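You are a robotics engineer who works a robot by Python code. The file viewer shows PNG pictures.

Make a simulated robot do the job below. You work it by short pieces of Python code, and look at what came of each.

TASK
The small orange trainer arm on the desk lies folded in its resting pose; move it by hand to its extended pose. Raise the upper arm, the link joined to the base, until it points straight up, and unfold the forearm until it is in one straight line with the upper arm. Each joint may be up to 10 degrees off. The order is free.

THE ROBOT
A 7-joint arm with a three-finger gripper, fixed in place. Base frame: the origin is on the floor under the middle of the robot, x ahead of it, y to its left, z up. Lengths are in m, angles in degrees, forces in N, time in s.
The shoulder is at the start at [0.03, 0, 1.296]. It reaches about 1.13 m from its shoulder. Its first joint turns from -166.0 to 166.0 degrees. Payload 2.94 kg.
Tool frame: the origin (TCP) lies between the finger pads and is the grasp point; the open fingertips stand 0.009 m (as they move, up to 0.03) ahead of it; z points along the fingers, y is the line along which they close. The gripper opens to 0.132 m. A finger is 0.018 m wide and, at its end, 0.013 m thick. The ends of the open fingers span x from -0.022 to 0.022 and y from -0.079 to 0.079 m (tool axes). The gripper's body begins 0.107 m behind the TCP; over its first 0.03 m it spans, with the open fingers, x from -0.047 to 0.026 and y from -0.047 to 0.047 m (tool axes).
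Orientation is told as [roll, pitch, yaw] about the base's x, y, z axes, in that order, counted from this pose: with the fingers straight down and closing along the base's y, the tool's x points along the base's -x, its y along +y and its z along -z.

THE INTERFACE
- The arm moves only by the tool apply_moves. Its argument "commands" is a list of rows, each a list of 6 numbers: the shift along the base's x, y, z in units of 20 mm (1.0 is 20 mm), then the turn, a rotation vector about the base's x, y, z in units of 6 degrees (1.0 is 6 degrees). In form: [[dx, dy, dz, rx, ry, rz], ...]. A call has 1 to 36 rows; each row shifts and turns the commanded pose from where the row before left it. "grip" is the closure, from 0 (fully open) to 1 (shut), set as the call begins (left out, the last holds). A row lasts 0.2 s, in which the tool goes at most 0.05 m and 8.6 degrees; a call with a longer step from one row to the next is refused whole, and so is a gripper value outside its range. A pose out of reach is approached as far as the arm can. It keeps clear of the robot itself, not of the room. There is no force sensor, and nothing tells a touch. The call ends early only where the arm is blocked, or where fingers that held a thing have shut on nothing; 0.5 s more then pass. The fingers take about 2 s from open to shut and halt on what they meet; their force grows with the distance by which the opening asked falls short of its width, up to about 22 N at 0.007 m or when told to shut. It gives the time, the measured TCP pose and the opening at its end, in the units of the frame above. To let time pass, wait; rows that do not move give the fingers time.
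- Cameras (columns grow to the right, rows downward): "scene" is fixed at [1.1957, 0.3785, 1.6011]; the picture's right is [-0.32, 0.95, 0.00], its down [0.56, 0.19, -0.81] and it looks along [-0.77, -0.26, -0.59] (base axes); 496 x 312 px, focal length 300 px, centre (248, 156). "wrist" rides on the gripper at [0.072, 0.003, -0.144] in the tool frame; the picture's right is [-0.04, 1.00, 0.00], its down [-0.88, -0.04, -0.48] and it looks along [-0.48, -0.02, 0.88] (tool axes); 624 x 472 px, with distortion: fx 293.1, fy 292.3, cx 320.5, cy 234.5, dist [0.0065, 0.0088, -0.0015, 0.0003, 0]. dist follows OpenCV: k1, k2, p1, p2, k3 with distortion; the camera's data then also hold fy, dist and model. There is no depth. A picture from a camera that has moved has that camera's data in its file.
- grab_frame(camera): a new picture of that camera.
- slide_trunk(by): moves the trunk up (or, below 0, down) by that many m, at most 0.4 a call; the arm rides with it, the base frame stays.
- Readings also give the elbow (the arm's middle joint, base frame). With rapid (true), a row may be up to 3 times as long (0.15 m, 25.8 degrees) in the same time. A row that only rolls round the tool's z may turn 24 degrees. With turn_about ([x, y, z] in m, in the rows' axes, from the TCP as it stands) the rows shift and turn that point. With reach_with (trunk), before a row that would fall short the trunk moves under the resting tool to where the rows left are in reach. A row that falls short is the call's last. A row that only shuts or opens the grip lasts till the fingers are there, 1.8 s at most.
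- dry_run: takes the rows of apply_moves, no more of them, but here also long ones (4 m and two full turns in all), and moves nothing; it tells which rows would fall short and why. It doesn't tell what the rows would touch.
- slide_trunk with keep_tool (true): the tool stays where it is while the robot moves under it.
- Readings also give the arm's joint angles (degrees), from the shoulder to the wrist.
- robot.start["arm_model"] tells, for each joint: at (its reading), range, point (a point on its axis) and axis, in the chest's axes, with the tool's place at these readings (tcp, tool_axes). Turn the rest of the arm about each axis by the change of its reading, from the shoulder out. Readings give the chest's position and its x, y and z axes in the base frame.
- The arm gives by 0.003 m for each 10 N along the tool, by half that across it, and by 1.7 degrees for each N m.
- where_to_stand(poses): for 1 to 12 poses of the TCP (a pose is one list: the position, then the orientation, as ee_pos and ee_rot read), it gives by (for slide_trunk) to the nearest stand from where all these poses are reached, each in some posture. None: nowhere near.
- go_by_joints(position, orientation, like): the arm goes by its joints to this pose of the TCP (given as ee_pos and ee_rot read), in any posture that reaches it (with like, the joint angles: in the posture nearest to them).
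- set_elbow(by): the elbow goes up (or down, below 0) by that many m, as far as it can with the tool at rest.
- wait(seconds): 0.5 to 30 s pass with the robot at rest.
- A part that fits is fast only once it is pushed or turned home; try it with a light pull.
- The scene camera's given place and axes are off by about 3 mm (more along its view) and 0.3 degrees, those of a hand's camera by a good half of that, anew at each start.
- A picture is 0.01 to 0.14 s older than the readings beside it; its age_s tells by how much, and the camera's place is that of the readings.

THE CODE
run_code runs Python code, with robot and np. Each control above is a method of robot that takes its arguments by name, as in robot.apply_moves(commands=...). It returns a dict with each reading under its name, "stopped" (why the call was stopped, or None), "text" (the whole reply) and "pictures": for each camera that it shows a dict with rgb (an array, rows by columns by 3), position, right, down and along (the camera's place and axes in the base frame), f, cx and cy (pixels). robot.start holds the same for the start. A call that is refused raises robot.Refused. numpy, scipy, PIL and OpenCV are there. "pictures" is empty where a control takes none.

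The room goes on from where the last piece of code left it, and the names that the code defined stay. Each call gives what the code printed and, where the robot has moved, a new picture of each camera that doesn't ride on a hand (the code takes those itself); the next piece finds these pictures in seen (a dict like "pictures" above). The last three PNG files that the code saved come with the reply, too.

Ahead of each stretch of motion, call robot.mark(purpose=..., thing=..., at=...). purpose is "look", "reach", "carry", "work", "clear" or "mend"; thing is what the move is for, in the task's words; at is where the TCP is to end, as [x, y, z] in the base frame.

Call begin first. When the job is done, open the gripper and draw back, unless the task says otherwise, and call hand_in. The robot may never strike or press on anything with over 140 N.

Request:
begin()

```text
The code runs in /workdir/runs/start0.
clock: 0.0
ee_pos: [0.5217, -0.1029, 1.4102]
ee_rot: [0.0, 0.1, 0.0]
grip_width: 0.132
joint angles: [12.1, -2.6, 17.0, 87.4, 0.0, 78.1, -12.2]
elbow: [0.1114, -0.0185, 1.7261]
trunk travel left (down, up): [-0.359, 0.181]
chest position: [0.0046, 0.0001, 1.2947]
chest axes: [[1.0, 0.0004, -0.0035], [-0.0004, 1.0, -0.0003], [0.0035, 0.0003, 1.0]]
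at 0 s; pictures: scene
```

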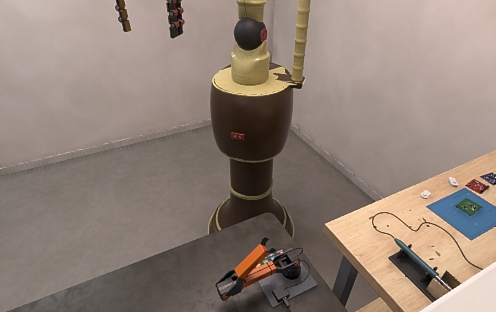

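```python
from PIL import Image
import cv2
print({k:v for k,v in robot.start.items() if k not in('pictures',)})
s=robot.grab_frame(camera='scene'); w=robot.grab_frame(camera='wrist')
print(s['text']);print(w['text'])
S0=s['pictures']['scene'];W0=w['pictures']['wrist']
for P in (S0,W0): print({k:v for k,v in P.items() if k!='rgb'})
Image.fromarray(S0['rgb']).resize((1488,936),Image.LANCZOS).save('s0.png')
Image.fromarray(S0['rgb'][215:312,195:345]).resize((1500,970),Image.BICUBIC).save('s0c.png')
Image.fromarray(W0['rgb']).resize((1248,944),Image.LANCZOS).save('w0.png')
```

```text
{'stopped': None, 'text': 'clock: 0.0\nee_pos: [0.5217, -0.1029, 1.4102]\nee_rot: [0.0, 0.1, 0.0]\ngrip_width: 0.132\njoint angles: [12.1, -2.6, 17.0, 87.4, 0.0, 78.1, -12.2]\nelbow: [0.1114, -0.0185, 1.7261]\ntrunk travel left (down, up): [-0.359, 0.181]\nchest position: [0.0046, 0.0001, 1.2947]\nchest axes: [[1.0, 0.0004, -0.0035], [-0.0004, 1.0, -0.0003], [0.0035, 0.0003, 1.0]]', 'clock': 0.0, 'ee_pos': [0.5217, -0.1029, 1.4102], 'ee_rot': [0.0, 0.1, 0.0], 'grip_width': 0.132, 'joint angles': [12.1, -2.6, 17.0, 87.4, 0.0, 78.1, -12.2], 'elbow': [0.1114, -0.0185, 1.7261], 'trunk travel left (down, up)': [-0.359, 0.181], 'chest position': [0.0046, 0.0001, 1.2947], 'chest axes': [[1.0, 0.0004, -0.0035], [-0.0004, 1.0, -0.0003], [0.0035, 0.0003, 1.0]], 'arm_model': {'at': [12.13, -2.63, 17.03, 87.37, 0.03, 78.09, -12.16], 'range': [[-164.0, 164.0], [-84.0, 118.0], [-26.0, 95.0], [2.0, 147.0], [-164.0, 164.0], [-115.0, 115.0], [-172.0, 172.0]], 'point': [[0.0261, -0.0004, -0.1768], [0.0255, -0.0004, 0.0012], [0.0147, 0.0017, 0.2245], [0.1077, -0.0186, 0.4311], [0.2424, -0.0475, 0.4453], [0.5112, -0.1052, 0.3889], [0.5116, -0.1052, 0.3189]], 'axis': [[0.0035, 0.0003, -1.0], [0.2101, 0.9777, 0.0011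], [0.2101, 0.9777, 0.0011], [0.2101, 0.9777, 0.0011], [0.9578, -0.2056, -0.2007], [0.2102, 0.9777, 0.0015], [0.0059, 0.0003, -1.0]], 'slides': [False, False, False, False, False, False, False], 'tcp': [0.5128, -0.1052, 0.1209], 'tool_axes': [[-1.0, -0.0004, -0.0059], [-0.0004, 1.0, 0.0003], [0.0059, 0.0003, -1.0]]}}
taken
taken
{'position': array([1.1957, 0.3785, 1.6011]), 'right': array([-0.316 ,  0.9487,  0.    ]), 'down': array([ 0.5589,  0.1862, -0.808 ]), 'along': array([-0.7666, -0.2554, -0.5891]), 'f': 300.2, 'cx': 248.0, 'cy': 156.0, 'age_s': 0.022}
{'position': array([ 0.4512, -0.101 ,  1.5551]), 'right': array([ 0.0422,  0.9991, -0.0021]), 'down': array([ 0.8791, -0.0361,  0.4753]), 'along': array([ 0.4749, -0.022 , -0.8798]), 'f': 293.1, 'cx': 320.5, 'cy': 234.5, 'fy': 292.3, 'dist': array([ 0.0065,  0.0088, -0.0015,  0.0003,  0.    ]), 'model': 'radial', 'age_s': 0.048}
at 0 s; pictures: s0.png, s0c.png, w0.png
```

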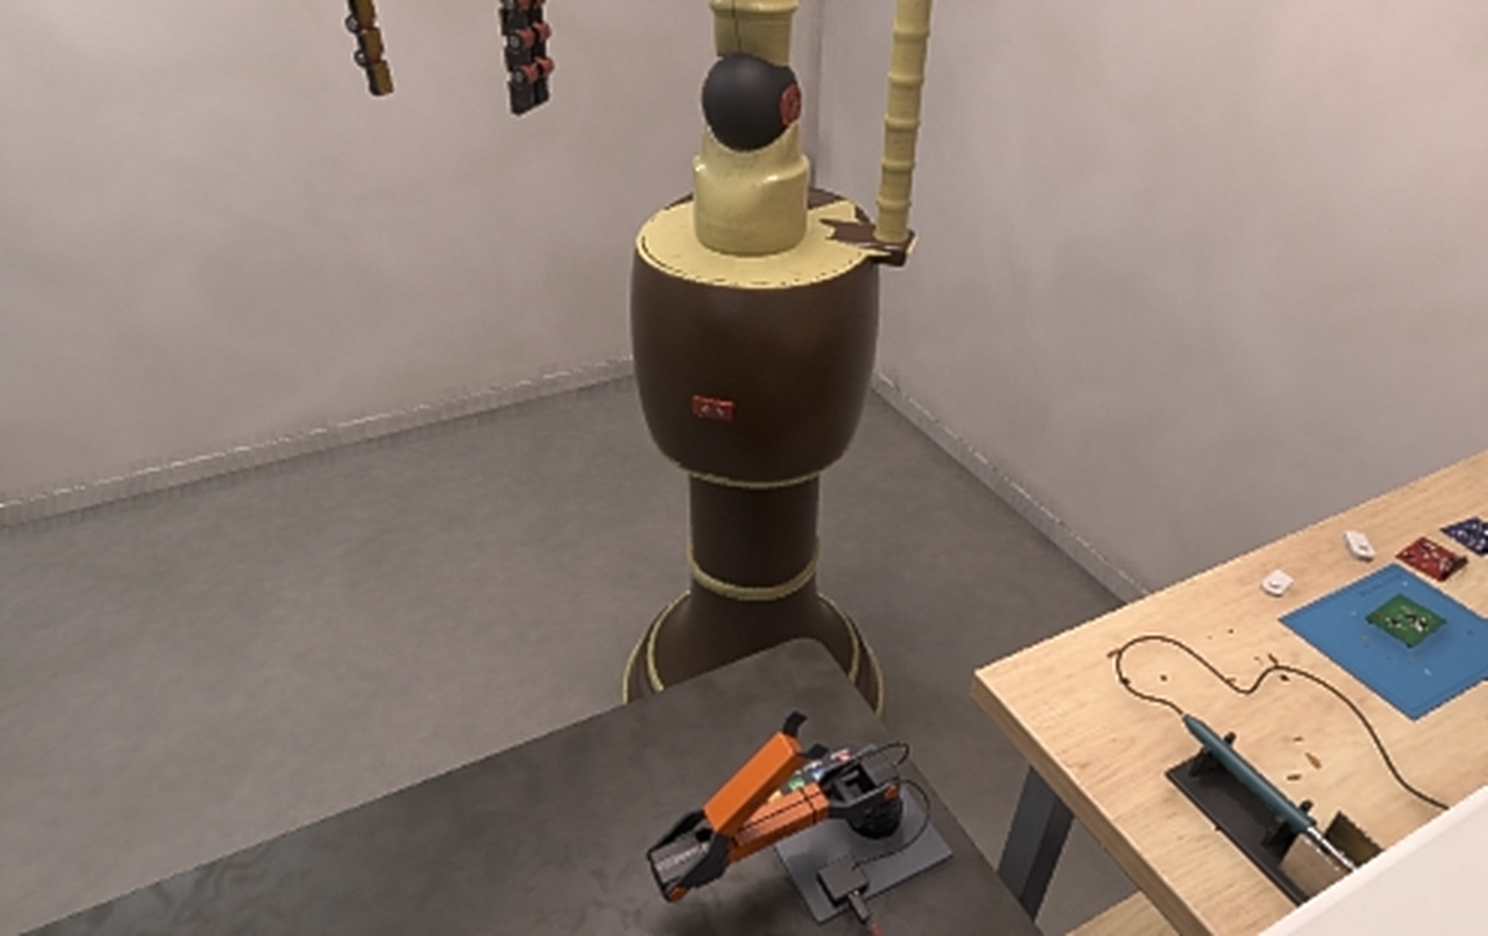

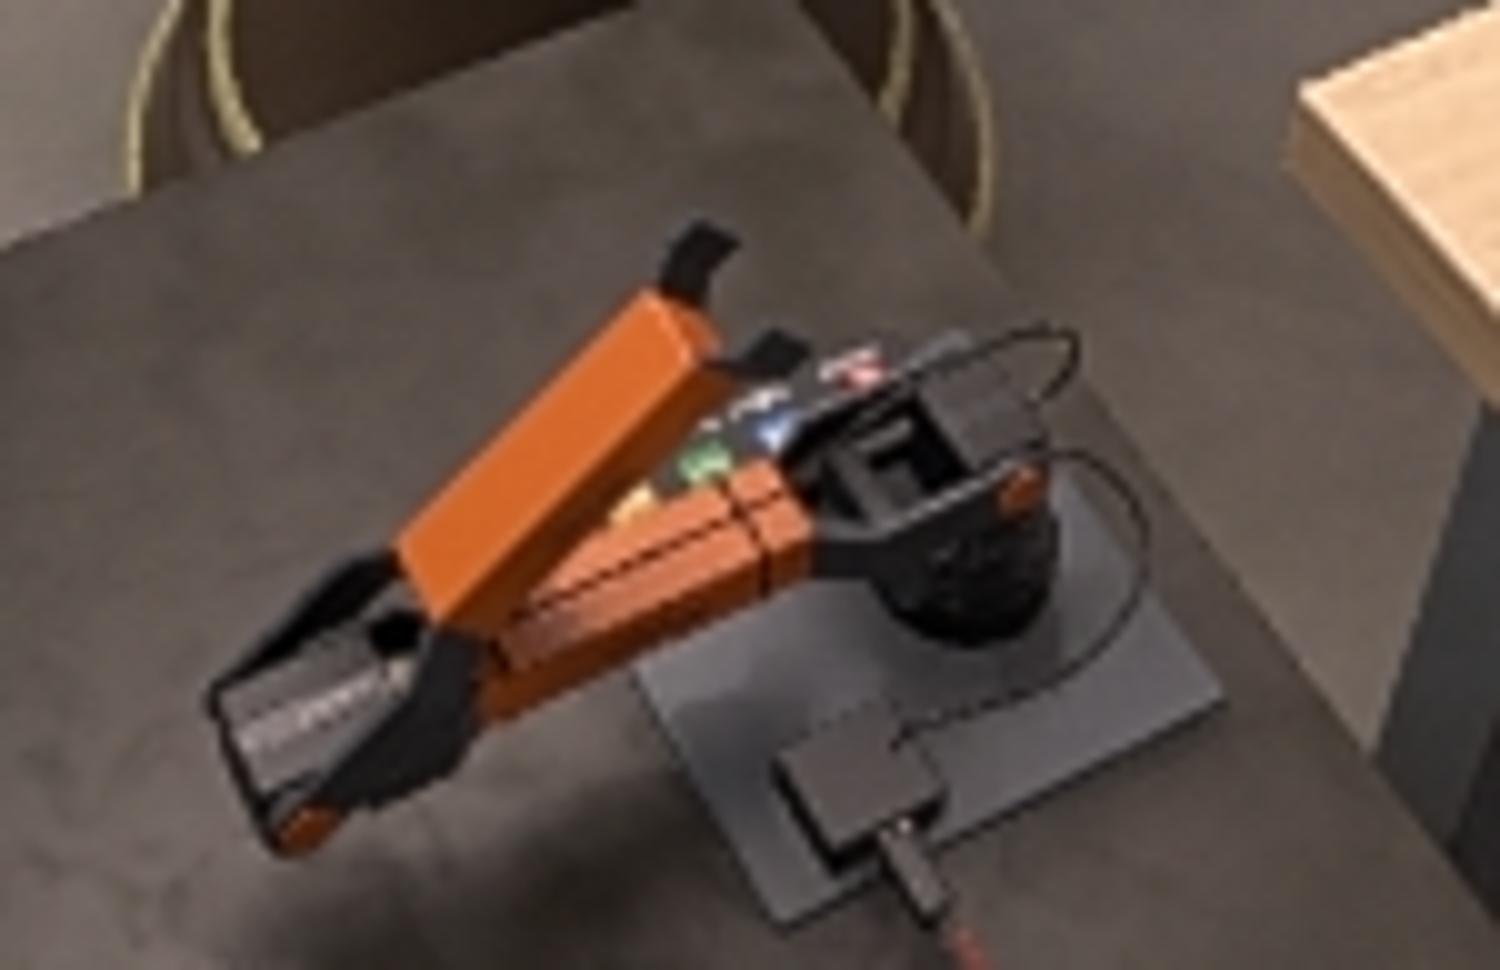

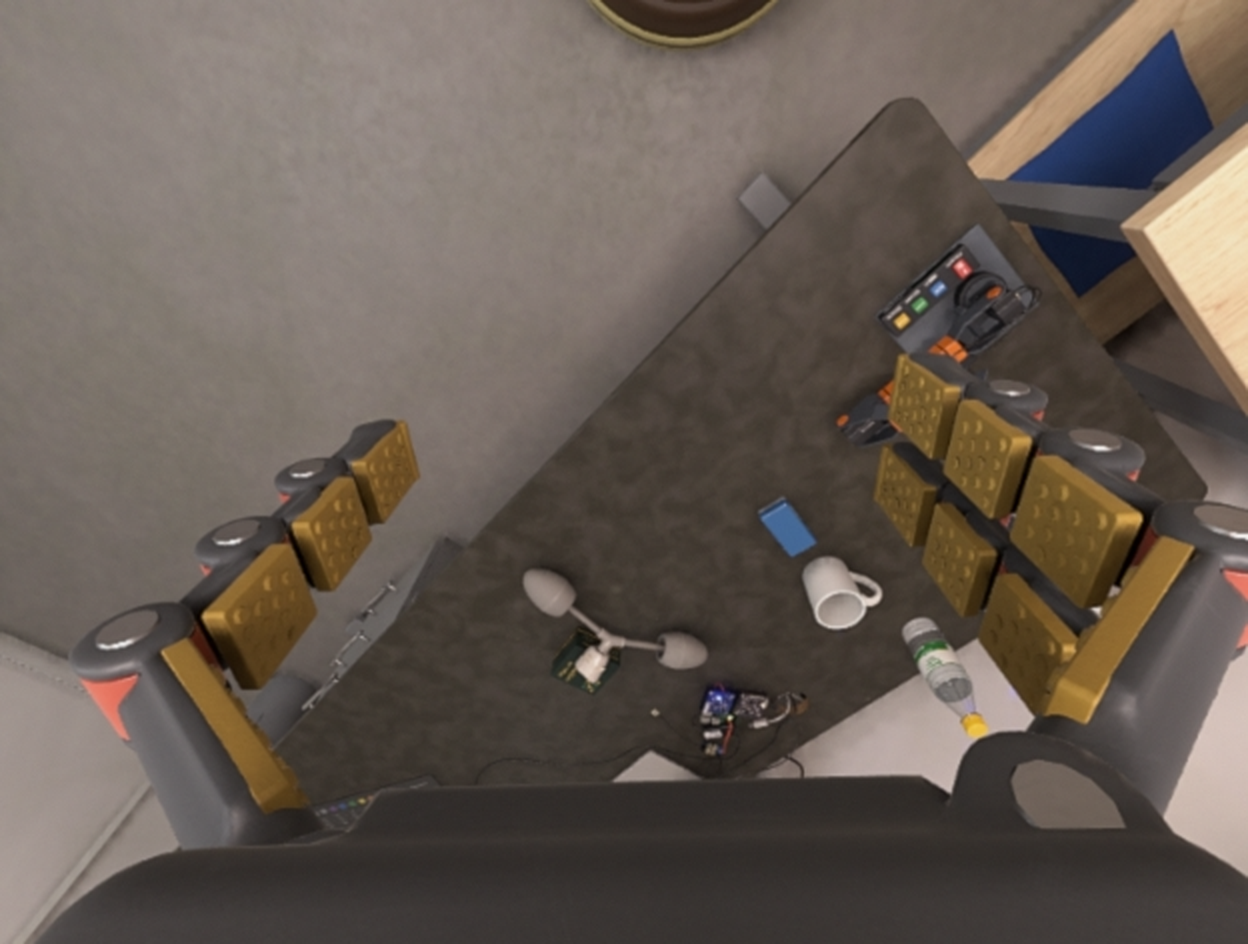

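```python
def crop(P,x0,y0,x1,y1,k,name,grid=10,gamma=1.0):
    im=P['rgb'][y0:y1,x0:x1]
    im=(255*(im/255.)**gamma).astype(np.uint8)
    im=cv2.resize(im,None,fx=k,fy=k,interpolation=cv2.INTER_CUBIC).copy()
    if grid:
        for x in range((x0+grid-1)//grid*grid,x1,grid):
            X=int((x-x0+.5)*k); cv2.line(im,(X,0),(X,10),(255,255,0),1); cv2.putText(im,str(x),(X-12,24),0,0.45,(255,255,0),1)
        for y in range((y0+grid-1)//grid*grid,y1,grid):
            Y=int((y-y0+.5)*k); cv2.line(im,(0,Y),(10,Y),(255,255,0),1); cv2.putText(im,str(y),(12,Y+4),0,0.45,(255,255,0),1)
    Image.fromarray(im).save(name); return im
def ray(P,u,v):
    fx=P['f'];fy=P.get('fy',fx)
    if 'dist' in P:
        K=np.array([[fx,0,P['cx']],[0,fy,P['cy']],[0,0,1]])
        x,y=cv2.undistortPoints(np.array([[[u,v]]],float),K,np.array(P['dist'],float))[0,0]
    else: x=(u-P['cx'])/fx;y=(v-P['cy'])/fy
    d=x*P['right']+y*P['down']+P['along']
    return np.array(P['position']),d/np.linalg.norm(d)
def proj(P,X):
    X=np.atleast_2d(X)-P['position']
    c=np.stack([X@P['right'],X@P['down'],X@P['along']],1)
    x=c[:,0]/c[:,2];y=c[:,1]/c[:,2]
    if 'dist' in P:
        k1,k2,p1,p2,k3=P['dist'];r2=x*x+y*y;f=1+k1*r2+k2*r2*r2+k3*r2**3
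        x,y=x*f+2*p1*x*y+p2*(r2+2*x*x),y*f+p1*(r2+2*y*y)+2*p2*x*y
    return np.stack([P['f']*x+P['cx'],P.get('fy',P['f'])*y+P['cy']],1)
def tri(*obs):
    A=np.zeros((3,3));b=np.zeros(3);R=[ray(*o) for o in obs]
    for o,d in R:
        M=np.eye(3)-np.outer(d,d);A+=M;b+=M@o
    X=np.linalg.solve(A,b)
    return X,[round(float(np.linalg.norm(np.cross(X-o,d))),4) for o,d in R]
def onz(P,u,v,z):
    o,d=ray(P,u,v);return o+d*(z-o[2])/d[2]
crop(W0,405,100,535,235,8,'w0c.png',gamma=.7)
crop(S0,205,225,330,312,11,'s0c.png',gamma=.7)
```

```text
at 0 s; pictures: w0c.png, s0c.png
```

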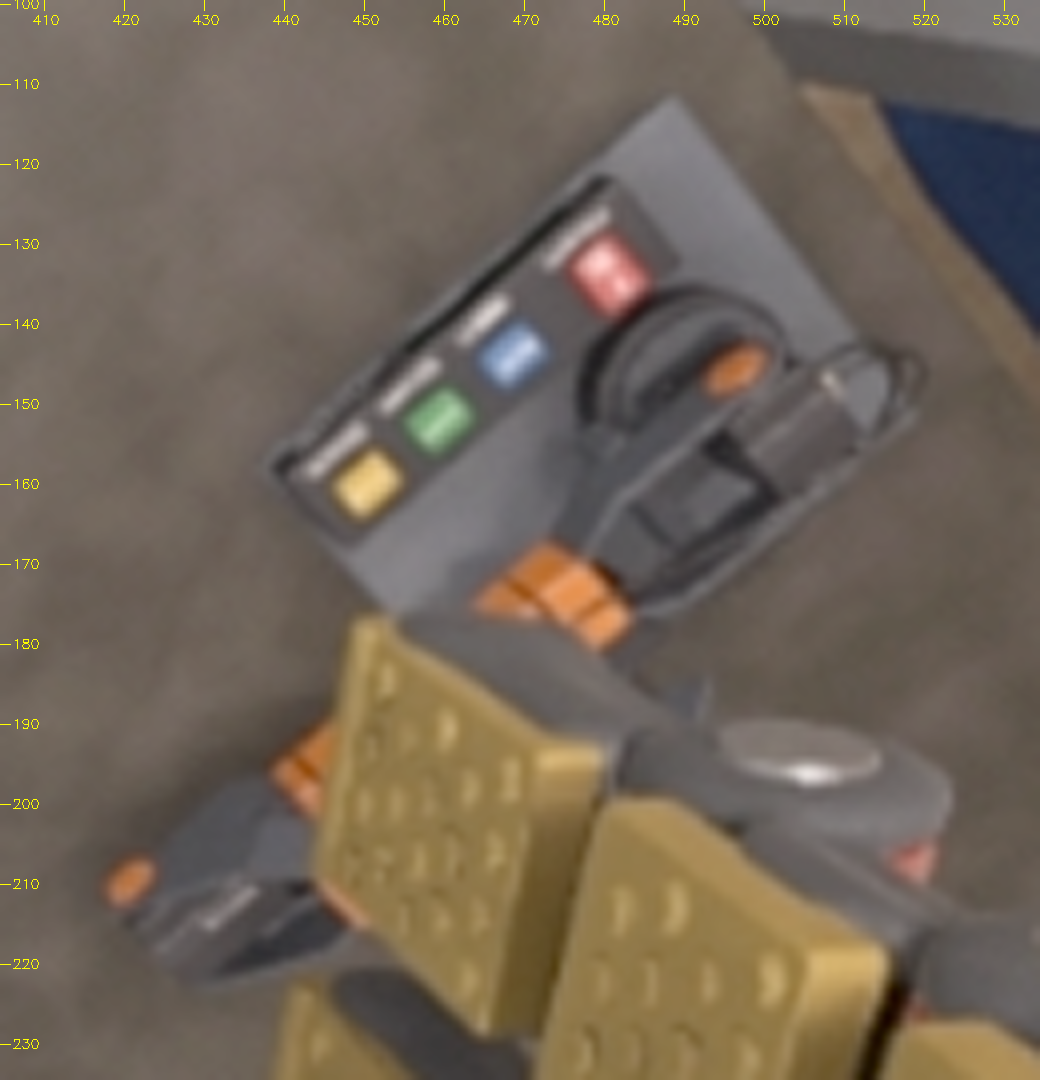

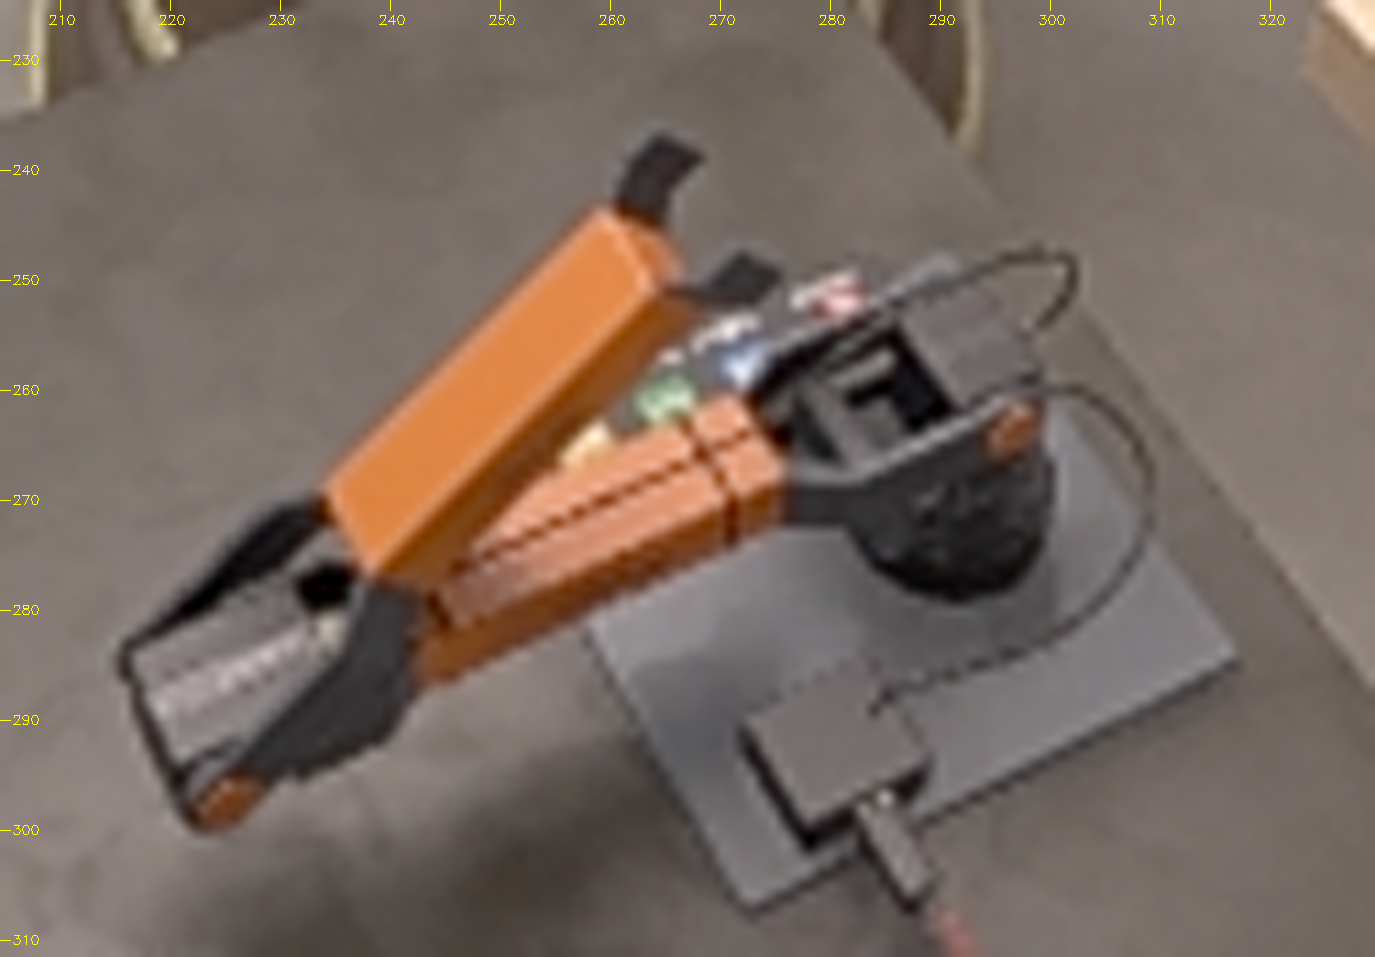

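```python
np.set_printoptions(precision=4,suppress=True)
def sp(X,Y): return (S0,205+X/11-.5,225+Y/11-.5)
def wp(X,Y): return (W0,405+X/8-.5,100+Y/8-.5)
pts={'red':(sp(838,300),wp(608,274)),'blue':(sp(742,362),wp(513,354)),'green':(sp(665,400),wp(438,420)),'yellow':(sp(590,445),wp(367,484)),
'corner':(sp(945,255),wp(674,95)),'ua end top near robot':(sp(738,394),wp(578,562)),'ua end top far':(sp(785,465),wp(633,617)),'wirecross':(sp(703,452),wp(570,618)),
'deskcorner':((S0,271,212),(W0,454,46)),'bench':((S0,325,223.5),(W0,569,113))}
for k,v in pts.items(): print(k,*tri(*v))
```

```text
red [0.5966 0.2901 0.7872] [0.0009, 0.0009]
blue [0.6212 0.2683 0.781 ] [0.0012, 0.0012]
green [0.6407 0.2497 0.7804] [0.0, 0.0]
yellow [0.6606 0.2324 0.7781] [0.0011, 0.0011]
corner [0.5489 0.3139 0.7577] [0.0006, 0.0006]
ua end top near robot [0.672  0.2758 0.8374] [0.0009, 0.0009]
ua end top far [0.69   0.294  0.8403] [0.0001, 0.0001]
wirecross [0.6907 0.2739 0.8387] [0.0018, 0.0018]
deskcorner [0.4052 0.2074 0.7486] [0.0008, 0.0008]
bench [0.5421 0.4041 0.9014] [0.0019, 0.0019]
at 0 s; pictures: none, as the robot has not moved
```

```python
from scipy.optimize import least_squares
c=[onz(*sp(1238,652),.757),onz(*sp(755,903),.757),onz(*wp(262,465),.757),onz(*wp(674,95),.757)]
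for i in range(4):
    d=c[(i+1)%4]-c[i];print(c[i],np.linalg.norm(d),np.degrees(np.arctan2(d[1],d[0])))
for az in (-40,-42,-44):
    u=np.array([np.cos(np.radians(az)),np.sin(np.radians(az)),0]);n=np.array([-u[1],u[0],0])
    for nm,a,b in(('S',sp(1012,428),wp(735,370)),('E',sp(227,800),wp(130,882))):
        r=least_squares(lambda p:np.r_[proj(S0,p[:3]+p[3]*n)[0]-a[1:],proj(W0,p[:3]-p[3]*n)[0]-b[1:]],[.6,.3,.8,.02])
        print(az,nm,r.x)
```

```text
[0.6516 0.4165 0.757 ] 0.15345690530406506 -44.79562085312041
[0.7605 0.3084 0.757 ] 0.14573198317766722 -134.26595770180046
[0.6588 0.2041 0.757 ] 0.15617043243578504 134.81703251955244
[0.5487 0.3148 0.757 ] 0.14467639659088044 44.66467419224192
-40 S [0.6317 0.3345 0.8138 0.0159]
-40 E [0.7958 0.171  0.8142 0.0165]
-42 S [0.6326 0.3335 0.8177 0.018 ]
-42 E [0.7959 0.1708 0.818  0.0185]
-44 S [0.6338 0.3321 0.8228 0.0208]
-44 E [0.796  0.1706 0.8229 0.0211]
at 0 s; pictures: none, as the robot has not moved
```

```python
az=-44.9
U=np.array([np.cos(np.radians(az)),np.sin(np.radians(az)),0]);N=np.array([-U[1],U[0],0]);Z=np.array([0,0,1.])
J={}
for nm,a,b in(('S',sp(1012,428),wp(735,370)),('E',sp(227,800),wp(130,882))):
    r=least_squares(lambda p:np.r_[proj(S0,p[:3]+p[3]*N)[0]-a[1:],proj(W0,p[:3]-p[3]*N)[0]-b[1:]],[.6,.3,.8,.02]);print(nm,r.x);J[nm]=r.x[:3]
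SH=J['S']
def onn(P,u,v,n):
    o,d=ray(P,u,v);X=o+d*(n-(o-SH)@N)/(d@N);return X
def loc(X): X=np.array(X)-SH;return np.array([X@U,X@N,X@Z])
print(loc(J['E']))
for k in ('ua end top near robot','ua end top far','wirecross','red','yellow','bench'): print(k,loc(tri(*pts[k])[0]))
for w_ in (0.011,0.013,0.015):
    print(w_)
    for nm,p,s_ in(('tipL',(600,207),-1),('tipR',(660,283),1),('rootL',(323,488),-1),('rootR',(378,580),1),('tip low R',(700,315),1),('ua top R',(785,465),1),('ua bot R',(782,523),1),('ua bot R2',(425,692),1),('claw1',(682,145),0),('claw2',(762,262),0)):
        print('  ',nm,loc(onn(*sp(*p),s_*w_)))
```

```text
S [0.6345 0.3313 0.8257 0.0224]
E [0.796  0.1704 0.8256 0.0226]
[ 0.228   0.     -0.0001]
ua end top near robot [ 0.0658 -0.0128  0.0117]
ua end top far [0.0656 0.0127 0.0147]
wirecross [ 0.0804 -0.001   0.013 ]
red [ 0.0023 -0.056  -0.0384]
yellow [ 0.0884 -0.0517 -0.0476]
bench [-0.1168 -0.0137  0.0758]
0.011
   tipL [ 0.1101 -0.011   0.1182]
   tipR [0.1056 0.011  0.1126]
   rootL [ 0.1855 -0.011   0.0541]
   rootR [0.1812 0.011  0.0431]
   tip low R [0.0937 0.011  0.0929]
   ua top R [0.0645 0.011  0.0115]
   ua bot R [ 0.0638  0.011  -0.015 ]
   ua bot R2 [ 0.1692  0.011  -0.0155]
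   claw1 [ 0.0947 -0.      0.145 ]
   claw2 [0.0693 0.     0.0857]
0.013
   tipL [ 0.1089 -0.013   0.1152]
   tipR [0.1068 0.013  0.1158]
   rootL [ 0.1847 -0.013   0.0508]
   rootR [0.1821 0.013  0.0466]
   tip low R [0.095  0.013  0.0962]
   ua top R [0.066  0.013  0.0152]
   ua bot R [ 0.0652  0.013  -0.0113]
   ua bot R2 [ 0.1701  0.013  -0.0117]
   claw1 [ 0.0947 -0.      0.145 ]
   claw2 [0.0693 0.     0.0857]
0.015
   tipL [ 0.1078 -0.015   0.1122]
   tipR [0.1081 0.015  0.1189]
   rootL [ 0.1839 -0.015   0.0475]
   rootR [0.183  0.015  0.0501]
   tip low R [0.0963 0.015  0.0995]
   ua top R [0.0674 0.015  0.0188]
   ua bot R [ 0.0666  0.015  -0.0075]
   ua bot R2 [ 0.171  0.015 -0.008]
   claw1 [ 0.0947 -0.      0.145 ]
   claw2 [0.0693 0.     0.0857]
at 0 s; pictures: none, as the robot has not moved
```

```python
from scipy.spatial.transform import Rotation as Rot
R0=np.diag([-1.,1,-1])
def Rtool(rpy): return Rot.from_euler('xyz',rpy,degrees=True).as_matrix()@R0
def rpy(R): return Rot.from_matrix(R@R0.T).as_euler('xyz',degrees=True)
p0=np.array(robot.start['ee_pos']);Rt=Rtool(robot.start['ee_rot'])
for a,b in (((407,421),(418,477)),((352,462),(381,521)),((352,478),(371,537)),((294,522),(331,588)),((290,545),(315,607)),((210,620),(255,688))):
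    a=np.array(a)/2-.5;b=np.array(b)/2-.5
    r=least_squares(lambda p:np.r_[proj(W0,p0+Rt@[p[0],p[1],p[2]])[0]-a,proj(W0,p0+Rt@[-p[0],p[1],p[2]])[0]-b],[.008,-.066,0]);print(r.x,r.fun)
for nm,p in (('mug',(413,288)),('bottle',(460,316)),('box',(393,264)),('anem',(295,330))): X=onz(W0,*p,.75);print(nm,X,loc(X))
L1=0.228
def pose(qs,qe,r=0.13,tilt=-90,back=0):
    # qs upper-arm angle from +U, qe elbow bend, tilt tool z angle in the plane when the forearm is at 140
    a=np.radians(qs);f=np.radians(qs+qe);t=np.radians(tilt+qs+qe-140)
    z=np.cos(t)*U+np.sin(t)*Z
    p=SH+L1*(np.cos(a)*U+np.sin(a)*Z)+r*(np.cos(f)*U+np.sin(f)*Z)-back*z
    return p,np.stack([np.cross(N,z),N,z],1)
for tilt in (-90,-105,-120,-130):
    ps=[pose(*q,tilt=tilt) for q in ((0,140),(30,110),(60,80),(90,45),(90,20),(90,0),(90,-8))]
    print(tilt,robot.where_to_stand(poses=[list(map(float,np.r_[p,rpy(R)])) for p,R in ps])['text'])
crop(S0,100,0,200,50,12,'s0f.png',gamma=.6)
```

```text
[ 0.0087 -0.0658  0.0026] [-0.7852  0.2027  0.8263 -0.2128]
[ 0.0089 -0.0691 -0.0208] [ 2.3393 -0.7314 -2.483   0.7738]
[ 0.0082 -0.0671 -0.0282] [ 0.0075 -0.0024 -0.0079  0.0025]
[ 0.009  -0.0694 -0.0467] [ 2.4117 -0.9342 -2.5908  0.9986]
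[ 0.0077 -0.068  -0.0535] [-0.0168  0.0068  0.0179 -0.0072]
[ 0.0082 -0.069  -0.0739] [ 1.8574 -0.9647 -2.0173  1.0394]
mug [1.1099 0.1897 0.75  ] [ 0.4368  0.2352 -0.0757]
bottle [1.2472 0.3749 0.75  ] [ 0.4033  0.4633 -0.0757]
box [1.0065 0.1131 0.75  ] [ 0.4176  0.1081 -0.0757]
anem [ 1.2946 -0.2353  0.75  ] [ 0.8675  0.0646 -0.0757]
-90 by: 0.0
-105 by: 0.0
-120 by: None
solution.py:74: UserWarning: Gimbal lock detected. Setting third angle to zero since it is not possible to uniquely determine all angles.
-130 by: None
at 0 s; pictures: scene, s0f.png
```

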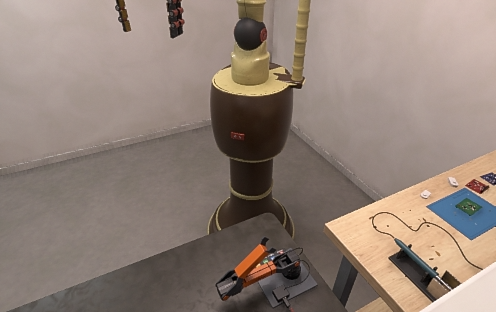

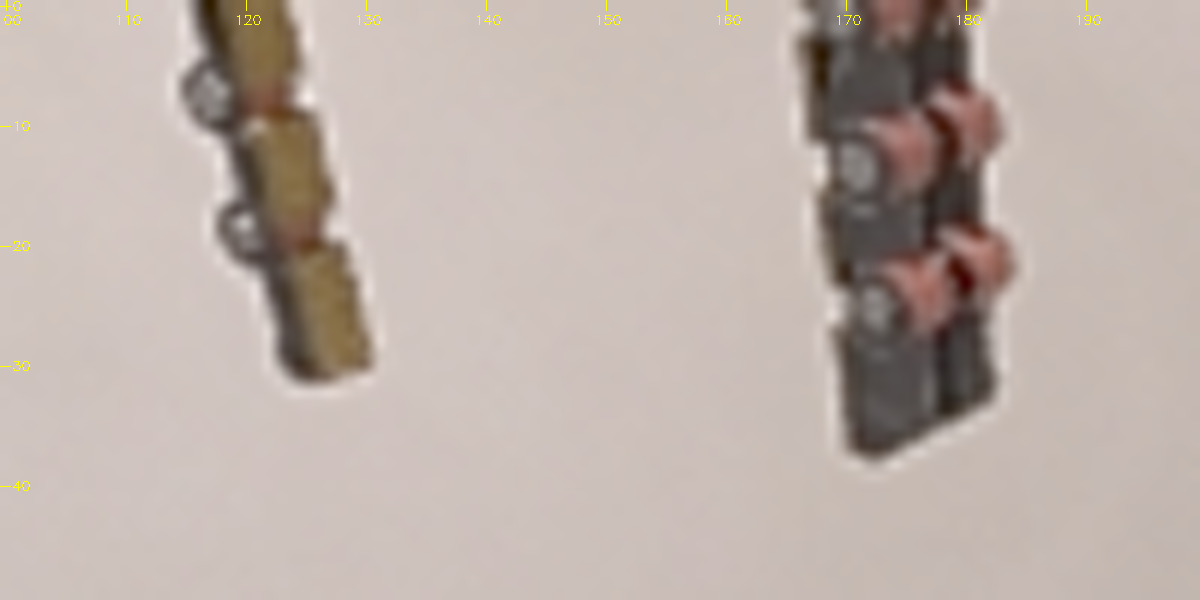

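```python
def rows_from(p,R,poses):
    out=[]
    for q,Q in poses:
        out.append([float(x) for x in np.r_[(q-p)/.02,Rot.from_matrix(Q@R.T).as_rotvec(degrees=True)/6]]);p,R=q,Q
    return out
def ease(n,a=.25):
    t=(np.arange(n)+.5)/n;v=np.minimum(1,np.minimum(t,1-t)/a);return np.cumsum(v)/v.sum()
def line(p,R,q,Q,n):
    rv=Rot.from_matrix(Q@R.T).as_rotvec()
    return [(p+(q-p)*s,Rot.from_rotvec(rv*s).as_matrix()@R) for s in ease(n)]
pre=pose(0,140,back=.11);g=pose(0,140)
print(pre[0],g[0],rpy(g[1]))
path=[pre,g]+[pose(*q) for q in ((15,125),(30,110),(45,95),(60,80),(75,62),(90,40),(90,20),(90,0))]+[pose(90,0,back=.12)]
print(robot.dry_run(commands=rows_from(p0,Rt,path))['text'])
```

```text
[0.7255 0.2407 1.0192] [0.7255 0.2407 0.9092] [  0.    0.  -44.9]
every row is in reach
at 0 s; pictures: scene
```

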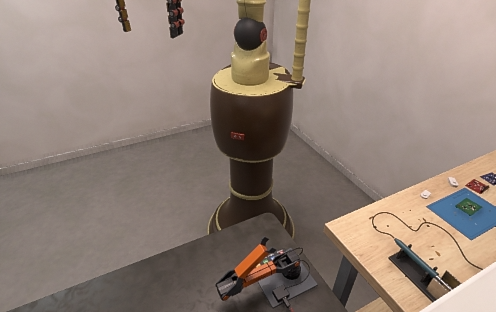

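```python
robot.mark(purpose='reach',thing='forearm of the orange trainer arm',at=[float(x) for x in g[0]])
n=20;ctrl=pre[0]+np.array([-.02,-.035,.14]);rv=Rot.from_matrix(pre[1]@Rt.T).as_rotvec()
tt=np.linspace(0,1,400);B=((1-tt)**2)[:,None]*p0+(2*tt*(1-tt))[:,None]*ctrl+(tt**2)[:,None]*pre[0]
sl=np.r_[0,np.cumsum(np.linalg.norm(np.diff(B,axis=0),axis=1))];sl/=sl[-1]
ps=[(np.array([np.interp(s,sl,B[:,i]) for i in range(3)]),Rot.from_rotvec(rv*s).as_matrix()@Rt) for s in ease(n)]
r=robot.apply_moves(commands=rows_from(p0,Rt,ps),grip=0.3);print(r['text'])
W1=robot.grab_frame(camera='wrist')['pictures']['wrist'];S1=robot.grab_frame(camera='scene')['pictures']['scene']
crop(W1,0,0,624,472,2,'w1.png',grid=50,gamma=.8);
```

```text
clock: 5.3
ee_pos: [0.7244, 0.2392, 1.0227]
ee_rot: [0.0, -0.2, -44.8]
grip_width: 0.0921
joint angles: [-19.0, 42.4, 23.8, 61.1, -0.1, 52.2, 63.9]
elbow: [0.3825, 0.119, 1.5112]
joints allow a turn about the tool's z of: [100.0, -230.0]
trunk travel left (down, up): [-0.359, 0.181]
chest position: [0.0075, 0.0046, 1.2934]
chest axes: [[1.0, 0.0, -0.006], [0.0, 1.0, -0.0028], [0.006, 0.0028, 1.0]]
at 5 s; pictures: scene, w1.png
```

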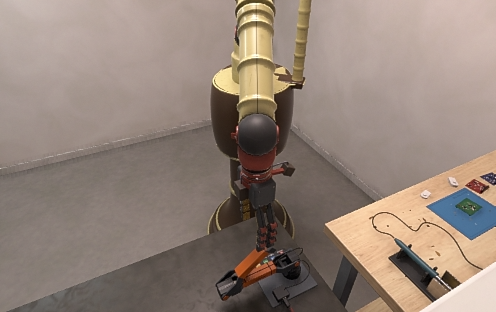

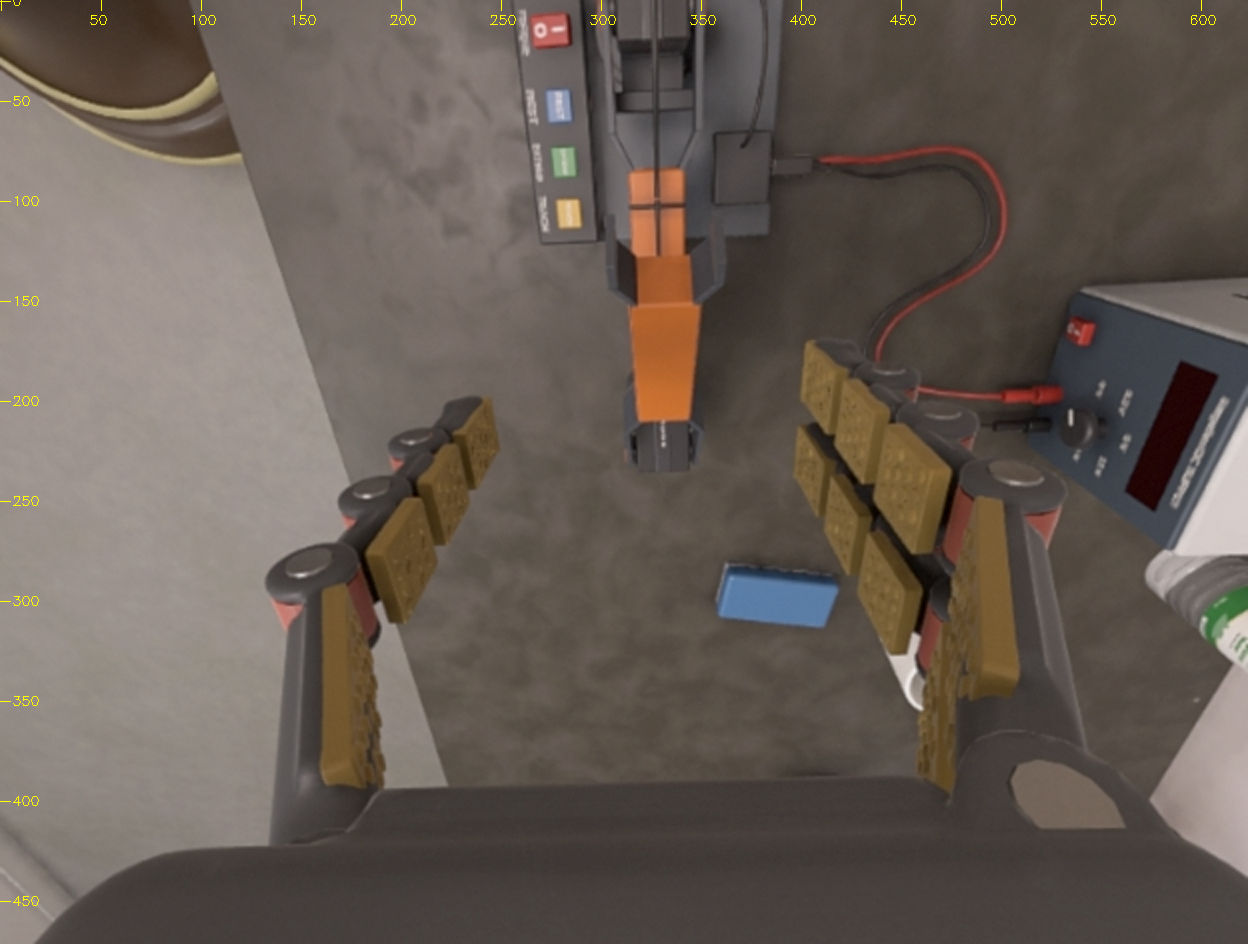

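```python
def W(u,n,z): return SH+u*U+n*N+z*Z
def model(qs,qe):
    a=np.radians(qs);f=np.radians(qs+qe);segs=[]
    E=SH+L1*(np.cos(a)*U+np.sin(a)*Z)
    for O,t,r0,r1 in((SH,a,.0655,.171),(E,f,.065,.166)):
        d=np.cos(t)*U+np.sin(t)*Z;e=np.sin(t)*U-np.cos(t)*Z;h=.013
        cs=[h*(i*e+j*N) for i,j in((1,1),(1,-1),(-1,-1),(-1,1))]
        for i in range(4):
            segs+=[(O+r0*d+cs[i],O+r1*d+cs[i]),(O+r0*d+cs[i],O+r0*d+cs[i-1]),(O+r1*d+cs[i],O+r1*d+cs[i-1])]
        segs.append((O-.0225*N,O+.0225*N))
    return segs
def overlay(P,box,k,name,qs,qe,gamma=.8):
    im=crop(P,*box,k,name,gamma=gamma,grid=20)
    for a,b in model(qs,qe):
        q=(proj(P,[a,b])-box[:2]+.5)*k
        cv2.line(im,tuple(int(x) for x in q[0]),tuple(int(x) for x in q[1]),(0,255,255),1)
    Image.fromarray(im).save(name)
overlay(W1,(250,0,410,250),5,'w1c.png',0,140)
a=crop(W1,250,0,310,125,9,'t.png',grid=0);b=crop(W1,505,135,624,260,9,'t.png',grid=0)
Image.fromarray(np.rot90(np.hstack([a,b]))).save('t.png')
```

```text
at 5 s; pictures: w1c.png, t.png
```

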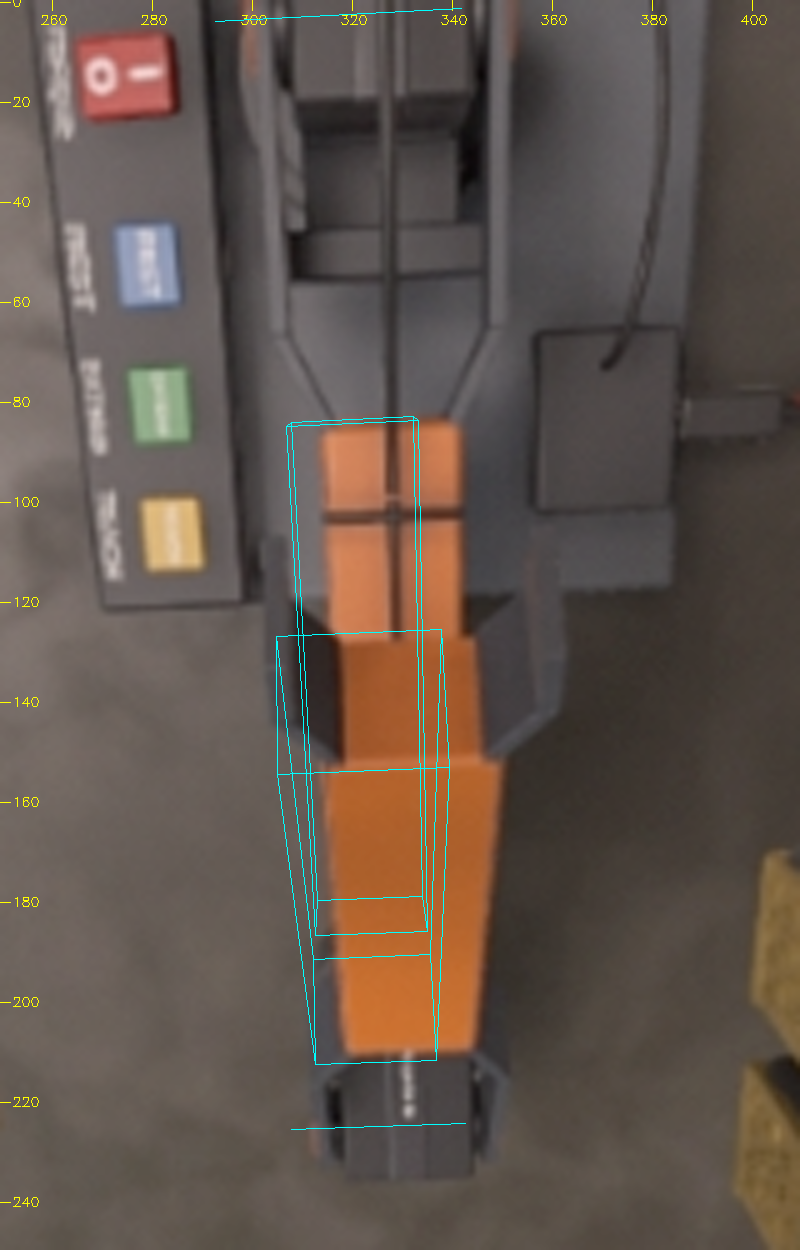

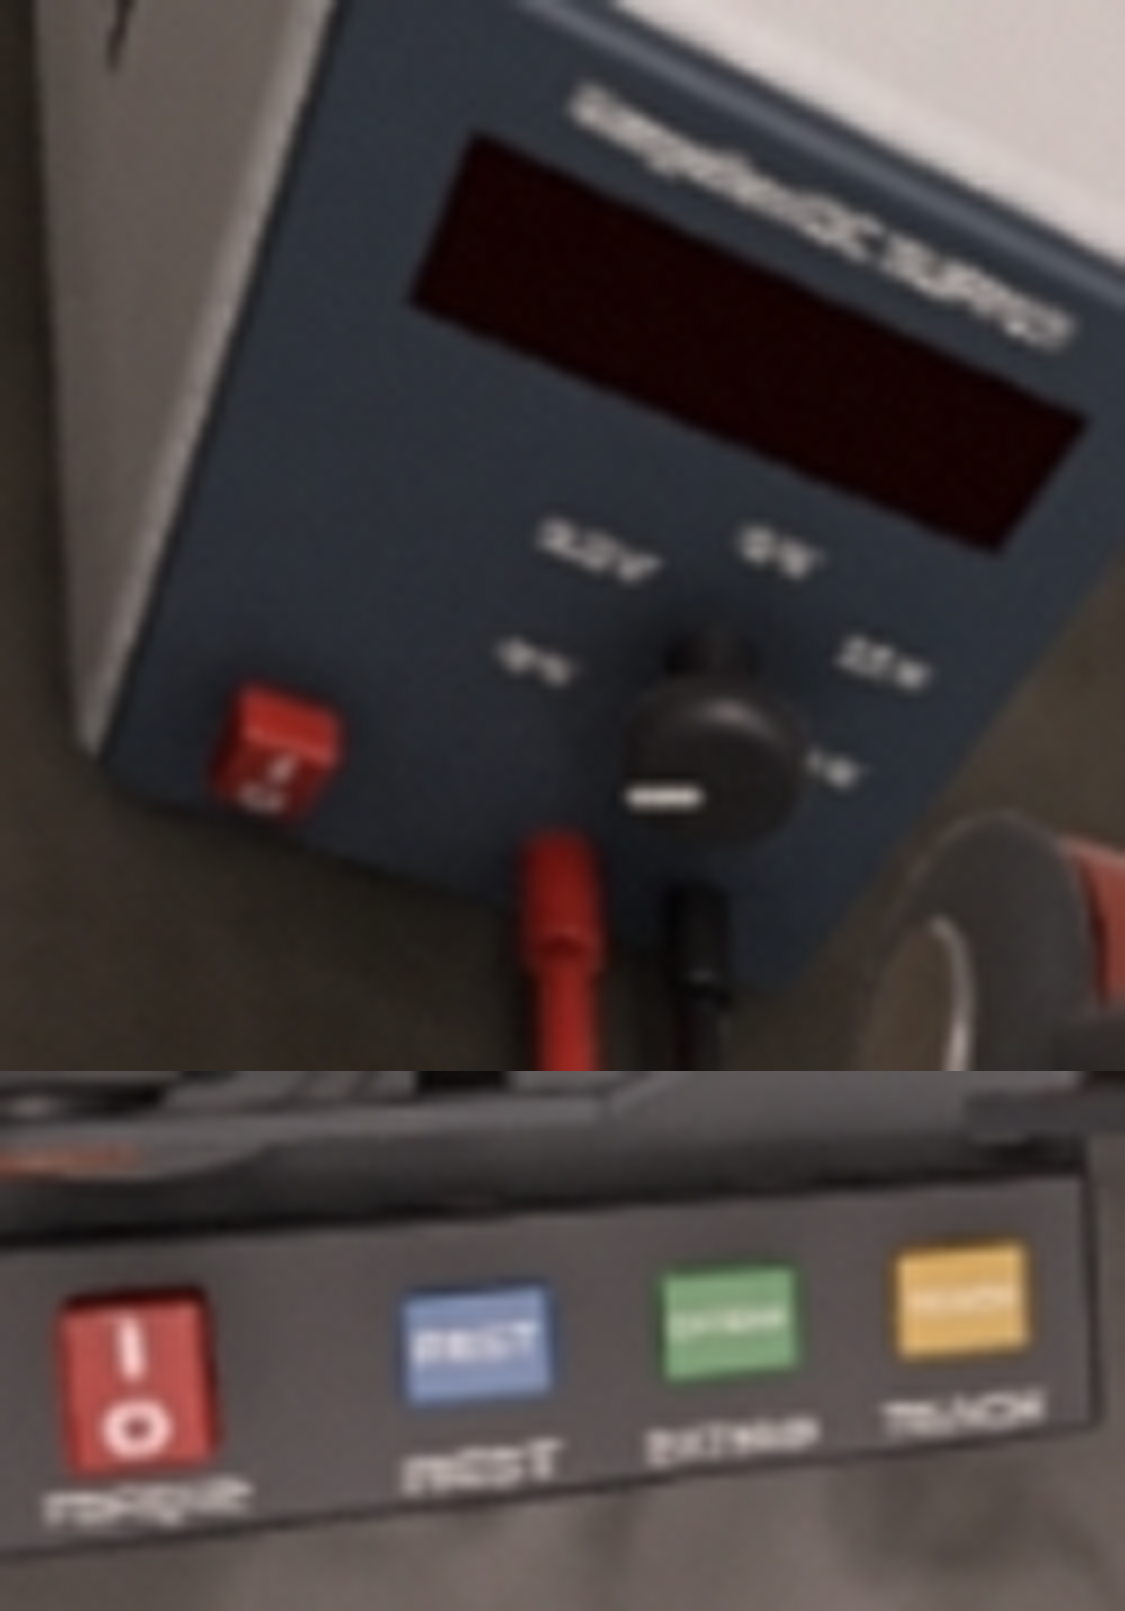

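```python
def w1(X,Y): return (W1,250+X/5-.5,Y/5-.5)
def pert(P,d):
    Q=dict(P);A=np.stack([P['right'],P['down'],P['along']],1);A2=A@Rot.from_rotvec(d[3:]).as_matrix()
    Q['position']=P['position']+A@d[:3];Q['right'],Q['down'],Q['along']=A2.T;return Q
p1=np.array(r['ee_pos']) if isinstance(r,dict) else None
free={'red':[sp(838,300),wp(608,274),w1(127,76)],'blue':[sp(742,362),wp(513,354),w1(148,265)],'green':[sp(665,400),wp(438,420),w1(160,405)],'yellow':[wp(367,484),w1(173,534)],
'corner':[sp(945,255),wp(674,95)],'c2':[sp(755,903),w1(672,583)],'panel':[wp(278,473),w1(103,607)],'bench':[(S0,325,223.5),(W0,569,113)]}
fx0=np.concatenate([tri(*v)[0] for v in free.values()])
def res(x,show=False):
    S=x[:3];a,L,h,cw,u0,u1,r0,r1,qe,qs=x[3:13];u=np.array([np.cos(a),np.sin(a),0]);n=np.array([-u[1],u[0],0])
    cs,cwr,c0,c1=x[13:19],x[19:25],x[25:31],x[31:37]
    C={id(S0):pert(S0,cs),id(W0):pert(W0,cwr+c0),id(W1):pert(W1,cwr+c1)}
    d1=np.cos(qs)*u+np.sin(qs)*Z;e1=-np.sin(qs)*u+np.cos(qs)*Z
    E=S+L*d1;d=np.cos(qe)*u+np.sin(qe)*Z;e=np.sin(qe)*u-np.cos(qe)*Z
    O=[(S+cw*n,sp(1012,428)),(S-cw*n,wp(735,370)),(E+cw*n,sp(227,800)),(E-cw*n,wp(130,882)),
    (S+u0*d1-h*n+h*e1,sp(738,394)),(S+u0*d1-h*n+h*e1,wp(578,562)),(S+u0*d1-h*n+h*e1,w1(321,430)),
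    (S+u0*d1+h*n+h*e1,sp(785,465)),(S+u0*d1+h*n+h*e1,wp(633,617)),(S+u0*d1+h*n+h*e1,w1(461,423)),
    (S+u0*d1+h*n-h*e1,sp(782,523)),(S+u1*d1+h*n-h*e1,sp(425,692)),
    (E+r1*d+h*e-h*n,sp(600,207)),(E+r1*d+h*e+h*n,sp(660,283)),(E+r0*d+h*e-h*n,sp(323,488)),(E+r0*d+h*e+h*n,sp(378,580)),
    (E+r1*d+h*e-h*n,w1(326,767)),(E+r1*d+h*e+h*n,w1(503,760)),(E+r0*d+h*e-h*n,w1(346,1053)),(E+r0*d+h*e+h*n,w1(474,1049))]
    for i,v in enumerate(free.values()):
        O+=[(x[37+3*i:40+3*i],o) for o in v]
    rr=np.concatenate([proj(C[id(o[0])],X)[0]-o[1:] for X,o in O])
    if show: print(rr.round(1))
    return np.r_[rr/.5,cs/([.003,.003,.005]+[.005]*3),cwr/([.0017]*3+[.003]*3),c0/([.001]*3+[.003]*3),c1/([.001]*3+[.003]*3)]
x0=np.r_[SH,np.radians(az),.228,.013,.0225,.0655,.171,.065,.166,np.radians(140),0,np.zeros(24),fx0]
fit=least_squares(res,x0,x_scale='jac');x=fit.x;res(x,True)
sd=np.sqrt(np.diag(np.linalg.inv(fit.jac.T@fit.jac)))
print(x[:3],np.degrees(x[[3,11,12]]),x[4:11]);print(sd[:3],np.degrees(sd[[3,11,12]]),sd[4:11]);print(x[13:37].reshape(4,6))
print(proj(W1,p1+Rtool(r['ee_rot'])@[0,0,.018]),proj(W1,p1+Rtool(r['ee_rot'])@[0,-.046,.018]),proj(W1,p1+Rtool(r['ee_rot'])@[0,.046,.018]))
```

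```text
[ 0.  -0.4 -0.1  0.1  0.2  0.2  0.2 -0.2 -0.5 -0.7  0.4 -0.1  0.6 -0.2
  0.1  0.3 -0.4  0.2 -0.2 -0.  -0.1  0.5  0.3  0.6  0.1 -0.3 -0.3  0.5
 -0.1 -0.4 -0.7 -0.6 -0.2 -0.1 -0.1 -0.1  0.4  0.1 -0.1 -0.   0.9  0.5
  0.1  0.3 -0.4  0.1  0.7 -0.  -0.2  0.1 -0.1  0.1  0.1 -0.   0.  -0.1
  0.   0.1  0.1 -0.1  0.   0.1  0.3 -0.2 -0.2  0.1 -0.3 -0.   0.1 -0.1
  0.  -0.   0.   0.  -0.5  0.3  0.3 -0.1]
[0.6394 0.3355 0.8215] [-44.7318 140.4057  -0.2238] [0.2289 0.0136 0.0225 0.0663 0.1707 0.0675 0.1668]
[0.0022 0.0023 0.0042] [0.2574 0.5927 0.5976] [0.0018 0.0002 0.0009 0.0011 0.002  0.0014 0.0019]
[[-0.0015  0.0016 -0.0023 -0.0063  0.0044  0.0013]
 [-0.0007  0.0001 -0.0002 -0.0023  0.0012 -0.0011]
 [ 0.0002  0.0003  0.     -0.0023  0.0008  0.0015]
 [-0.0004 -0.0003 -0.0001 -0.0001  0.0003 -0.0026]]
[[320.9242 211.6332]] [[244.5033 214.5635]] [[398.2101 208.5867]]
at 5 s; pictures: none, as the robot has not moved
```

```python
SH=x[:3].copy();a=x[3];U=np.array([np.cos(a),np.sin(a),0]);N=np.array([-U[1],U[0],0]);L1=x[4]
def camA(P): return np.stack([P['right'],P['down'],P['along']],1)
CT=Rt.T@camA(W0);ct=Rt.T@(W0['position']-p0)
def tcp_of(P):
    R=Rot.from_matrix(camA(P)@CT.T).as_matrix();return P['position']-R@ct,R
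print(ct,tcp_of(W1)[0],rpy(tcp_of(W1)[1]))
RG=.12
g=pose(0,140.2,r=RG,tilt=-90.2);print(g[0])
robot.mark(purpose='reach',thing='forearm of the orange trainer arm',at=[float(v) for v in g[0]])
r=robot.apply_moves(commands=rows_from(*pre,line(*pre,*g,8)),grip=0.5);print(r['text'])
W2=robot.grab_frame(camera='wrist')['pictures']['wrist'];S2=robot.grab_frame(camera='scene')['pictures']['scene']
print(tcp_of(W2)[0])
overlay(W2,(200,0,450,330),4,'w2c.png',0,140.2)
SC=x[13:19].copy()
overlay(pert(S2,SC),(195,180,330,312),8,'s2c.png',0,140.2)
```

```text
[ 0.0708  0.0019 -0.1448] [0.7247 0.2406 1.0206] [  0.1122  -0.1836 -44.8102]
[0.7365 0.2393 0.8983]
clock: 7.3
ee_pos: [0.7365, 0.2387, 0.902]
ee_rot: [-0.1, -0.1, -44.8]
grip_width: 0.0657
joint angles: [-18.7, 54.0, 24.8, 54.8, -0.2, 46.1, 63.6]
elbow: [0.4185, 0.1327, 1.4291]
joints allow a turn about the tool's z of: [100.0, -230.0]
trunk travel left (down, up): [-0.359, 0.181]
chest position: [0.0086, 0.0031, 1.2947]
chest axes: [[1.0, 0.0, -0.0064], [0.0, 1.0, -0.0029], [0.0064, 0.0029, 1.0]]
[0.7346 0.2408 0.8999]
at 7 s; pictures: scene, w2c.png, s2c.png
```

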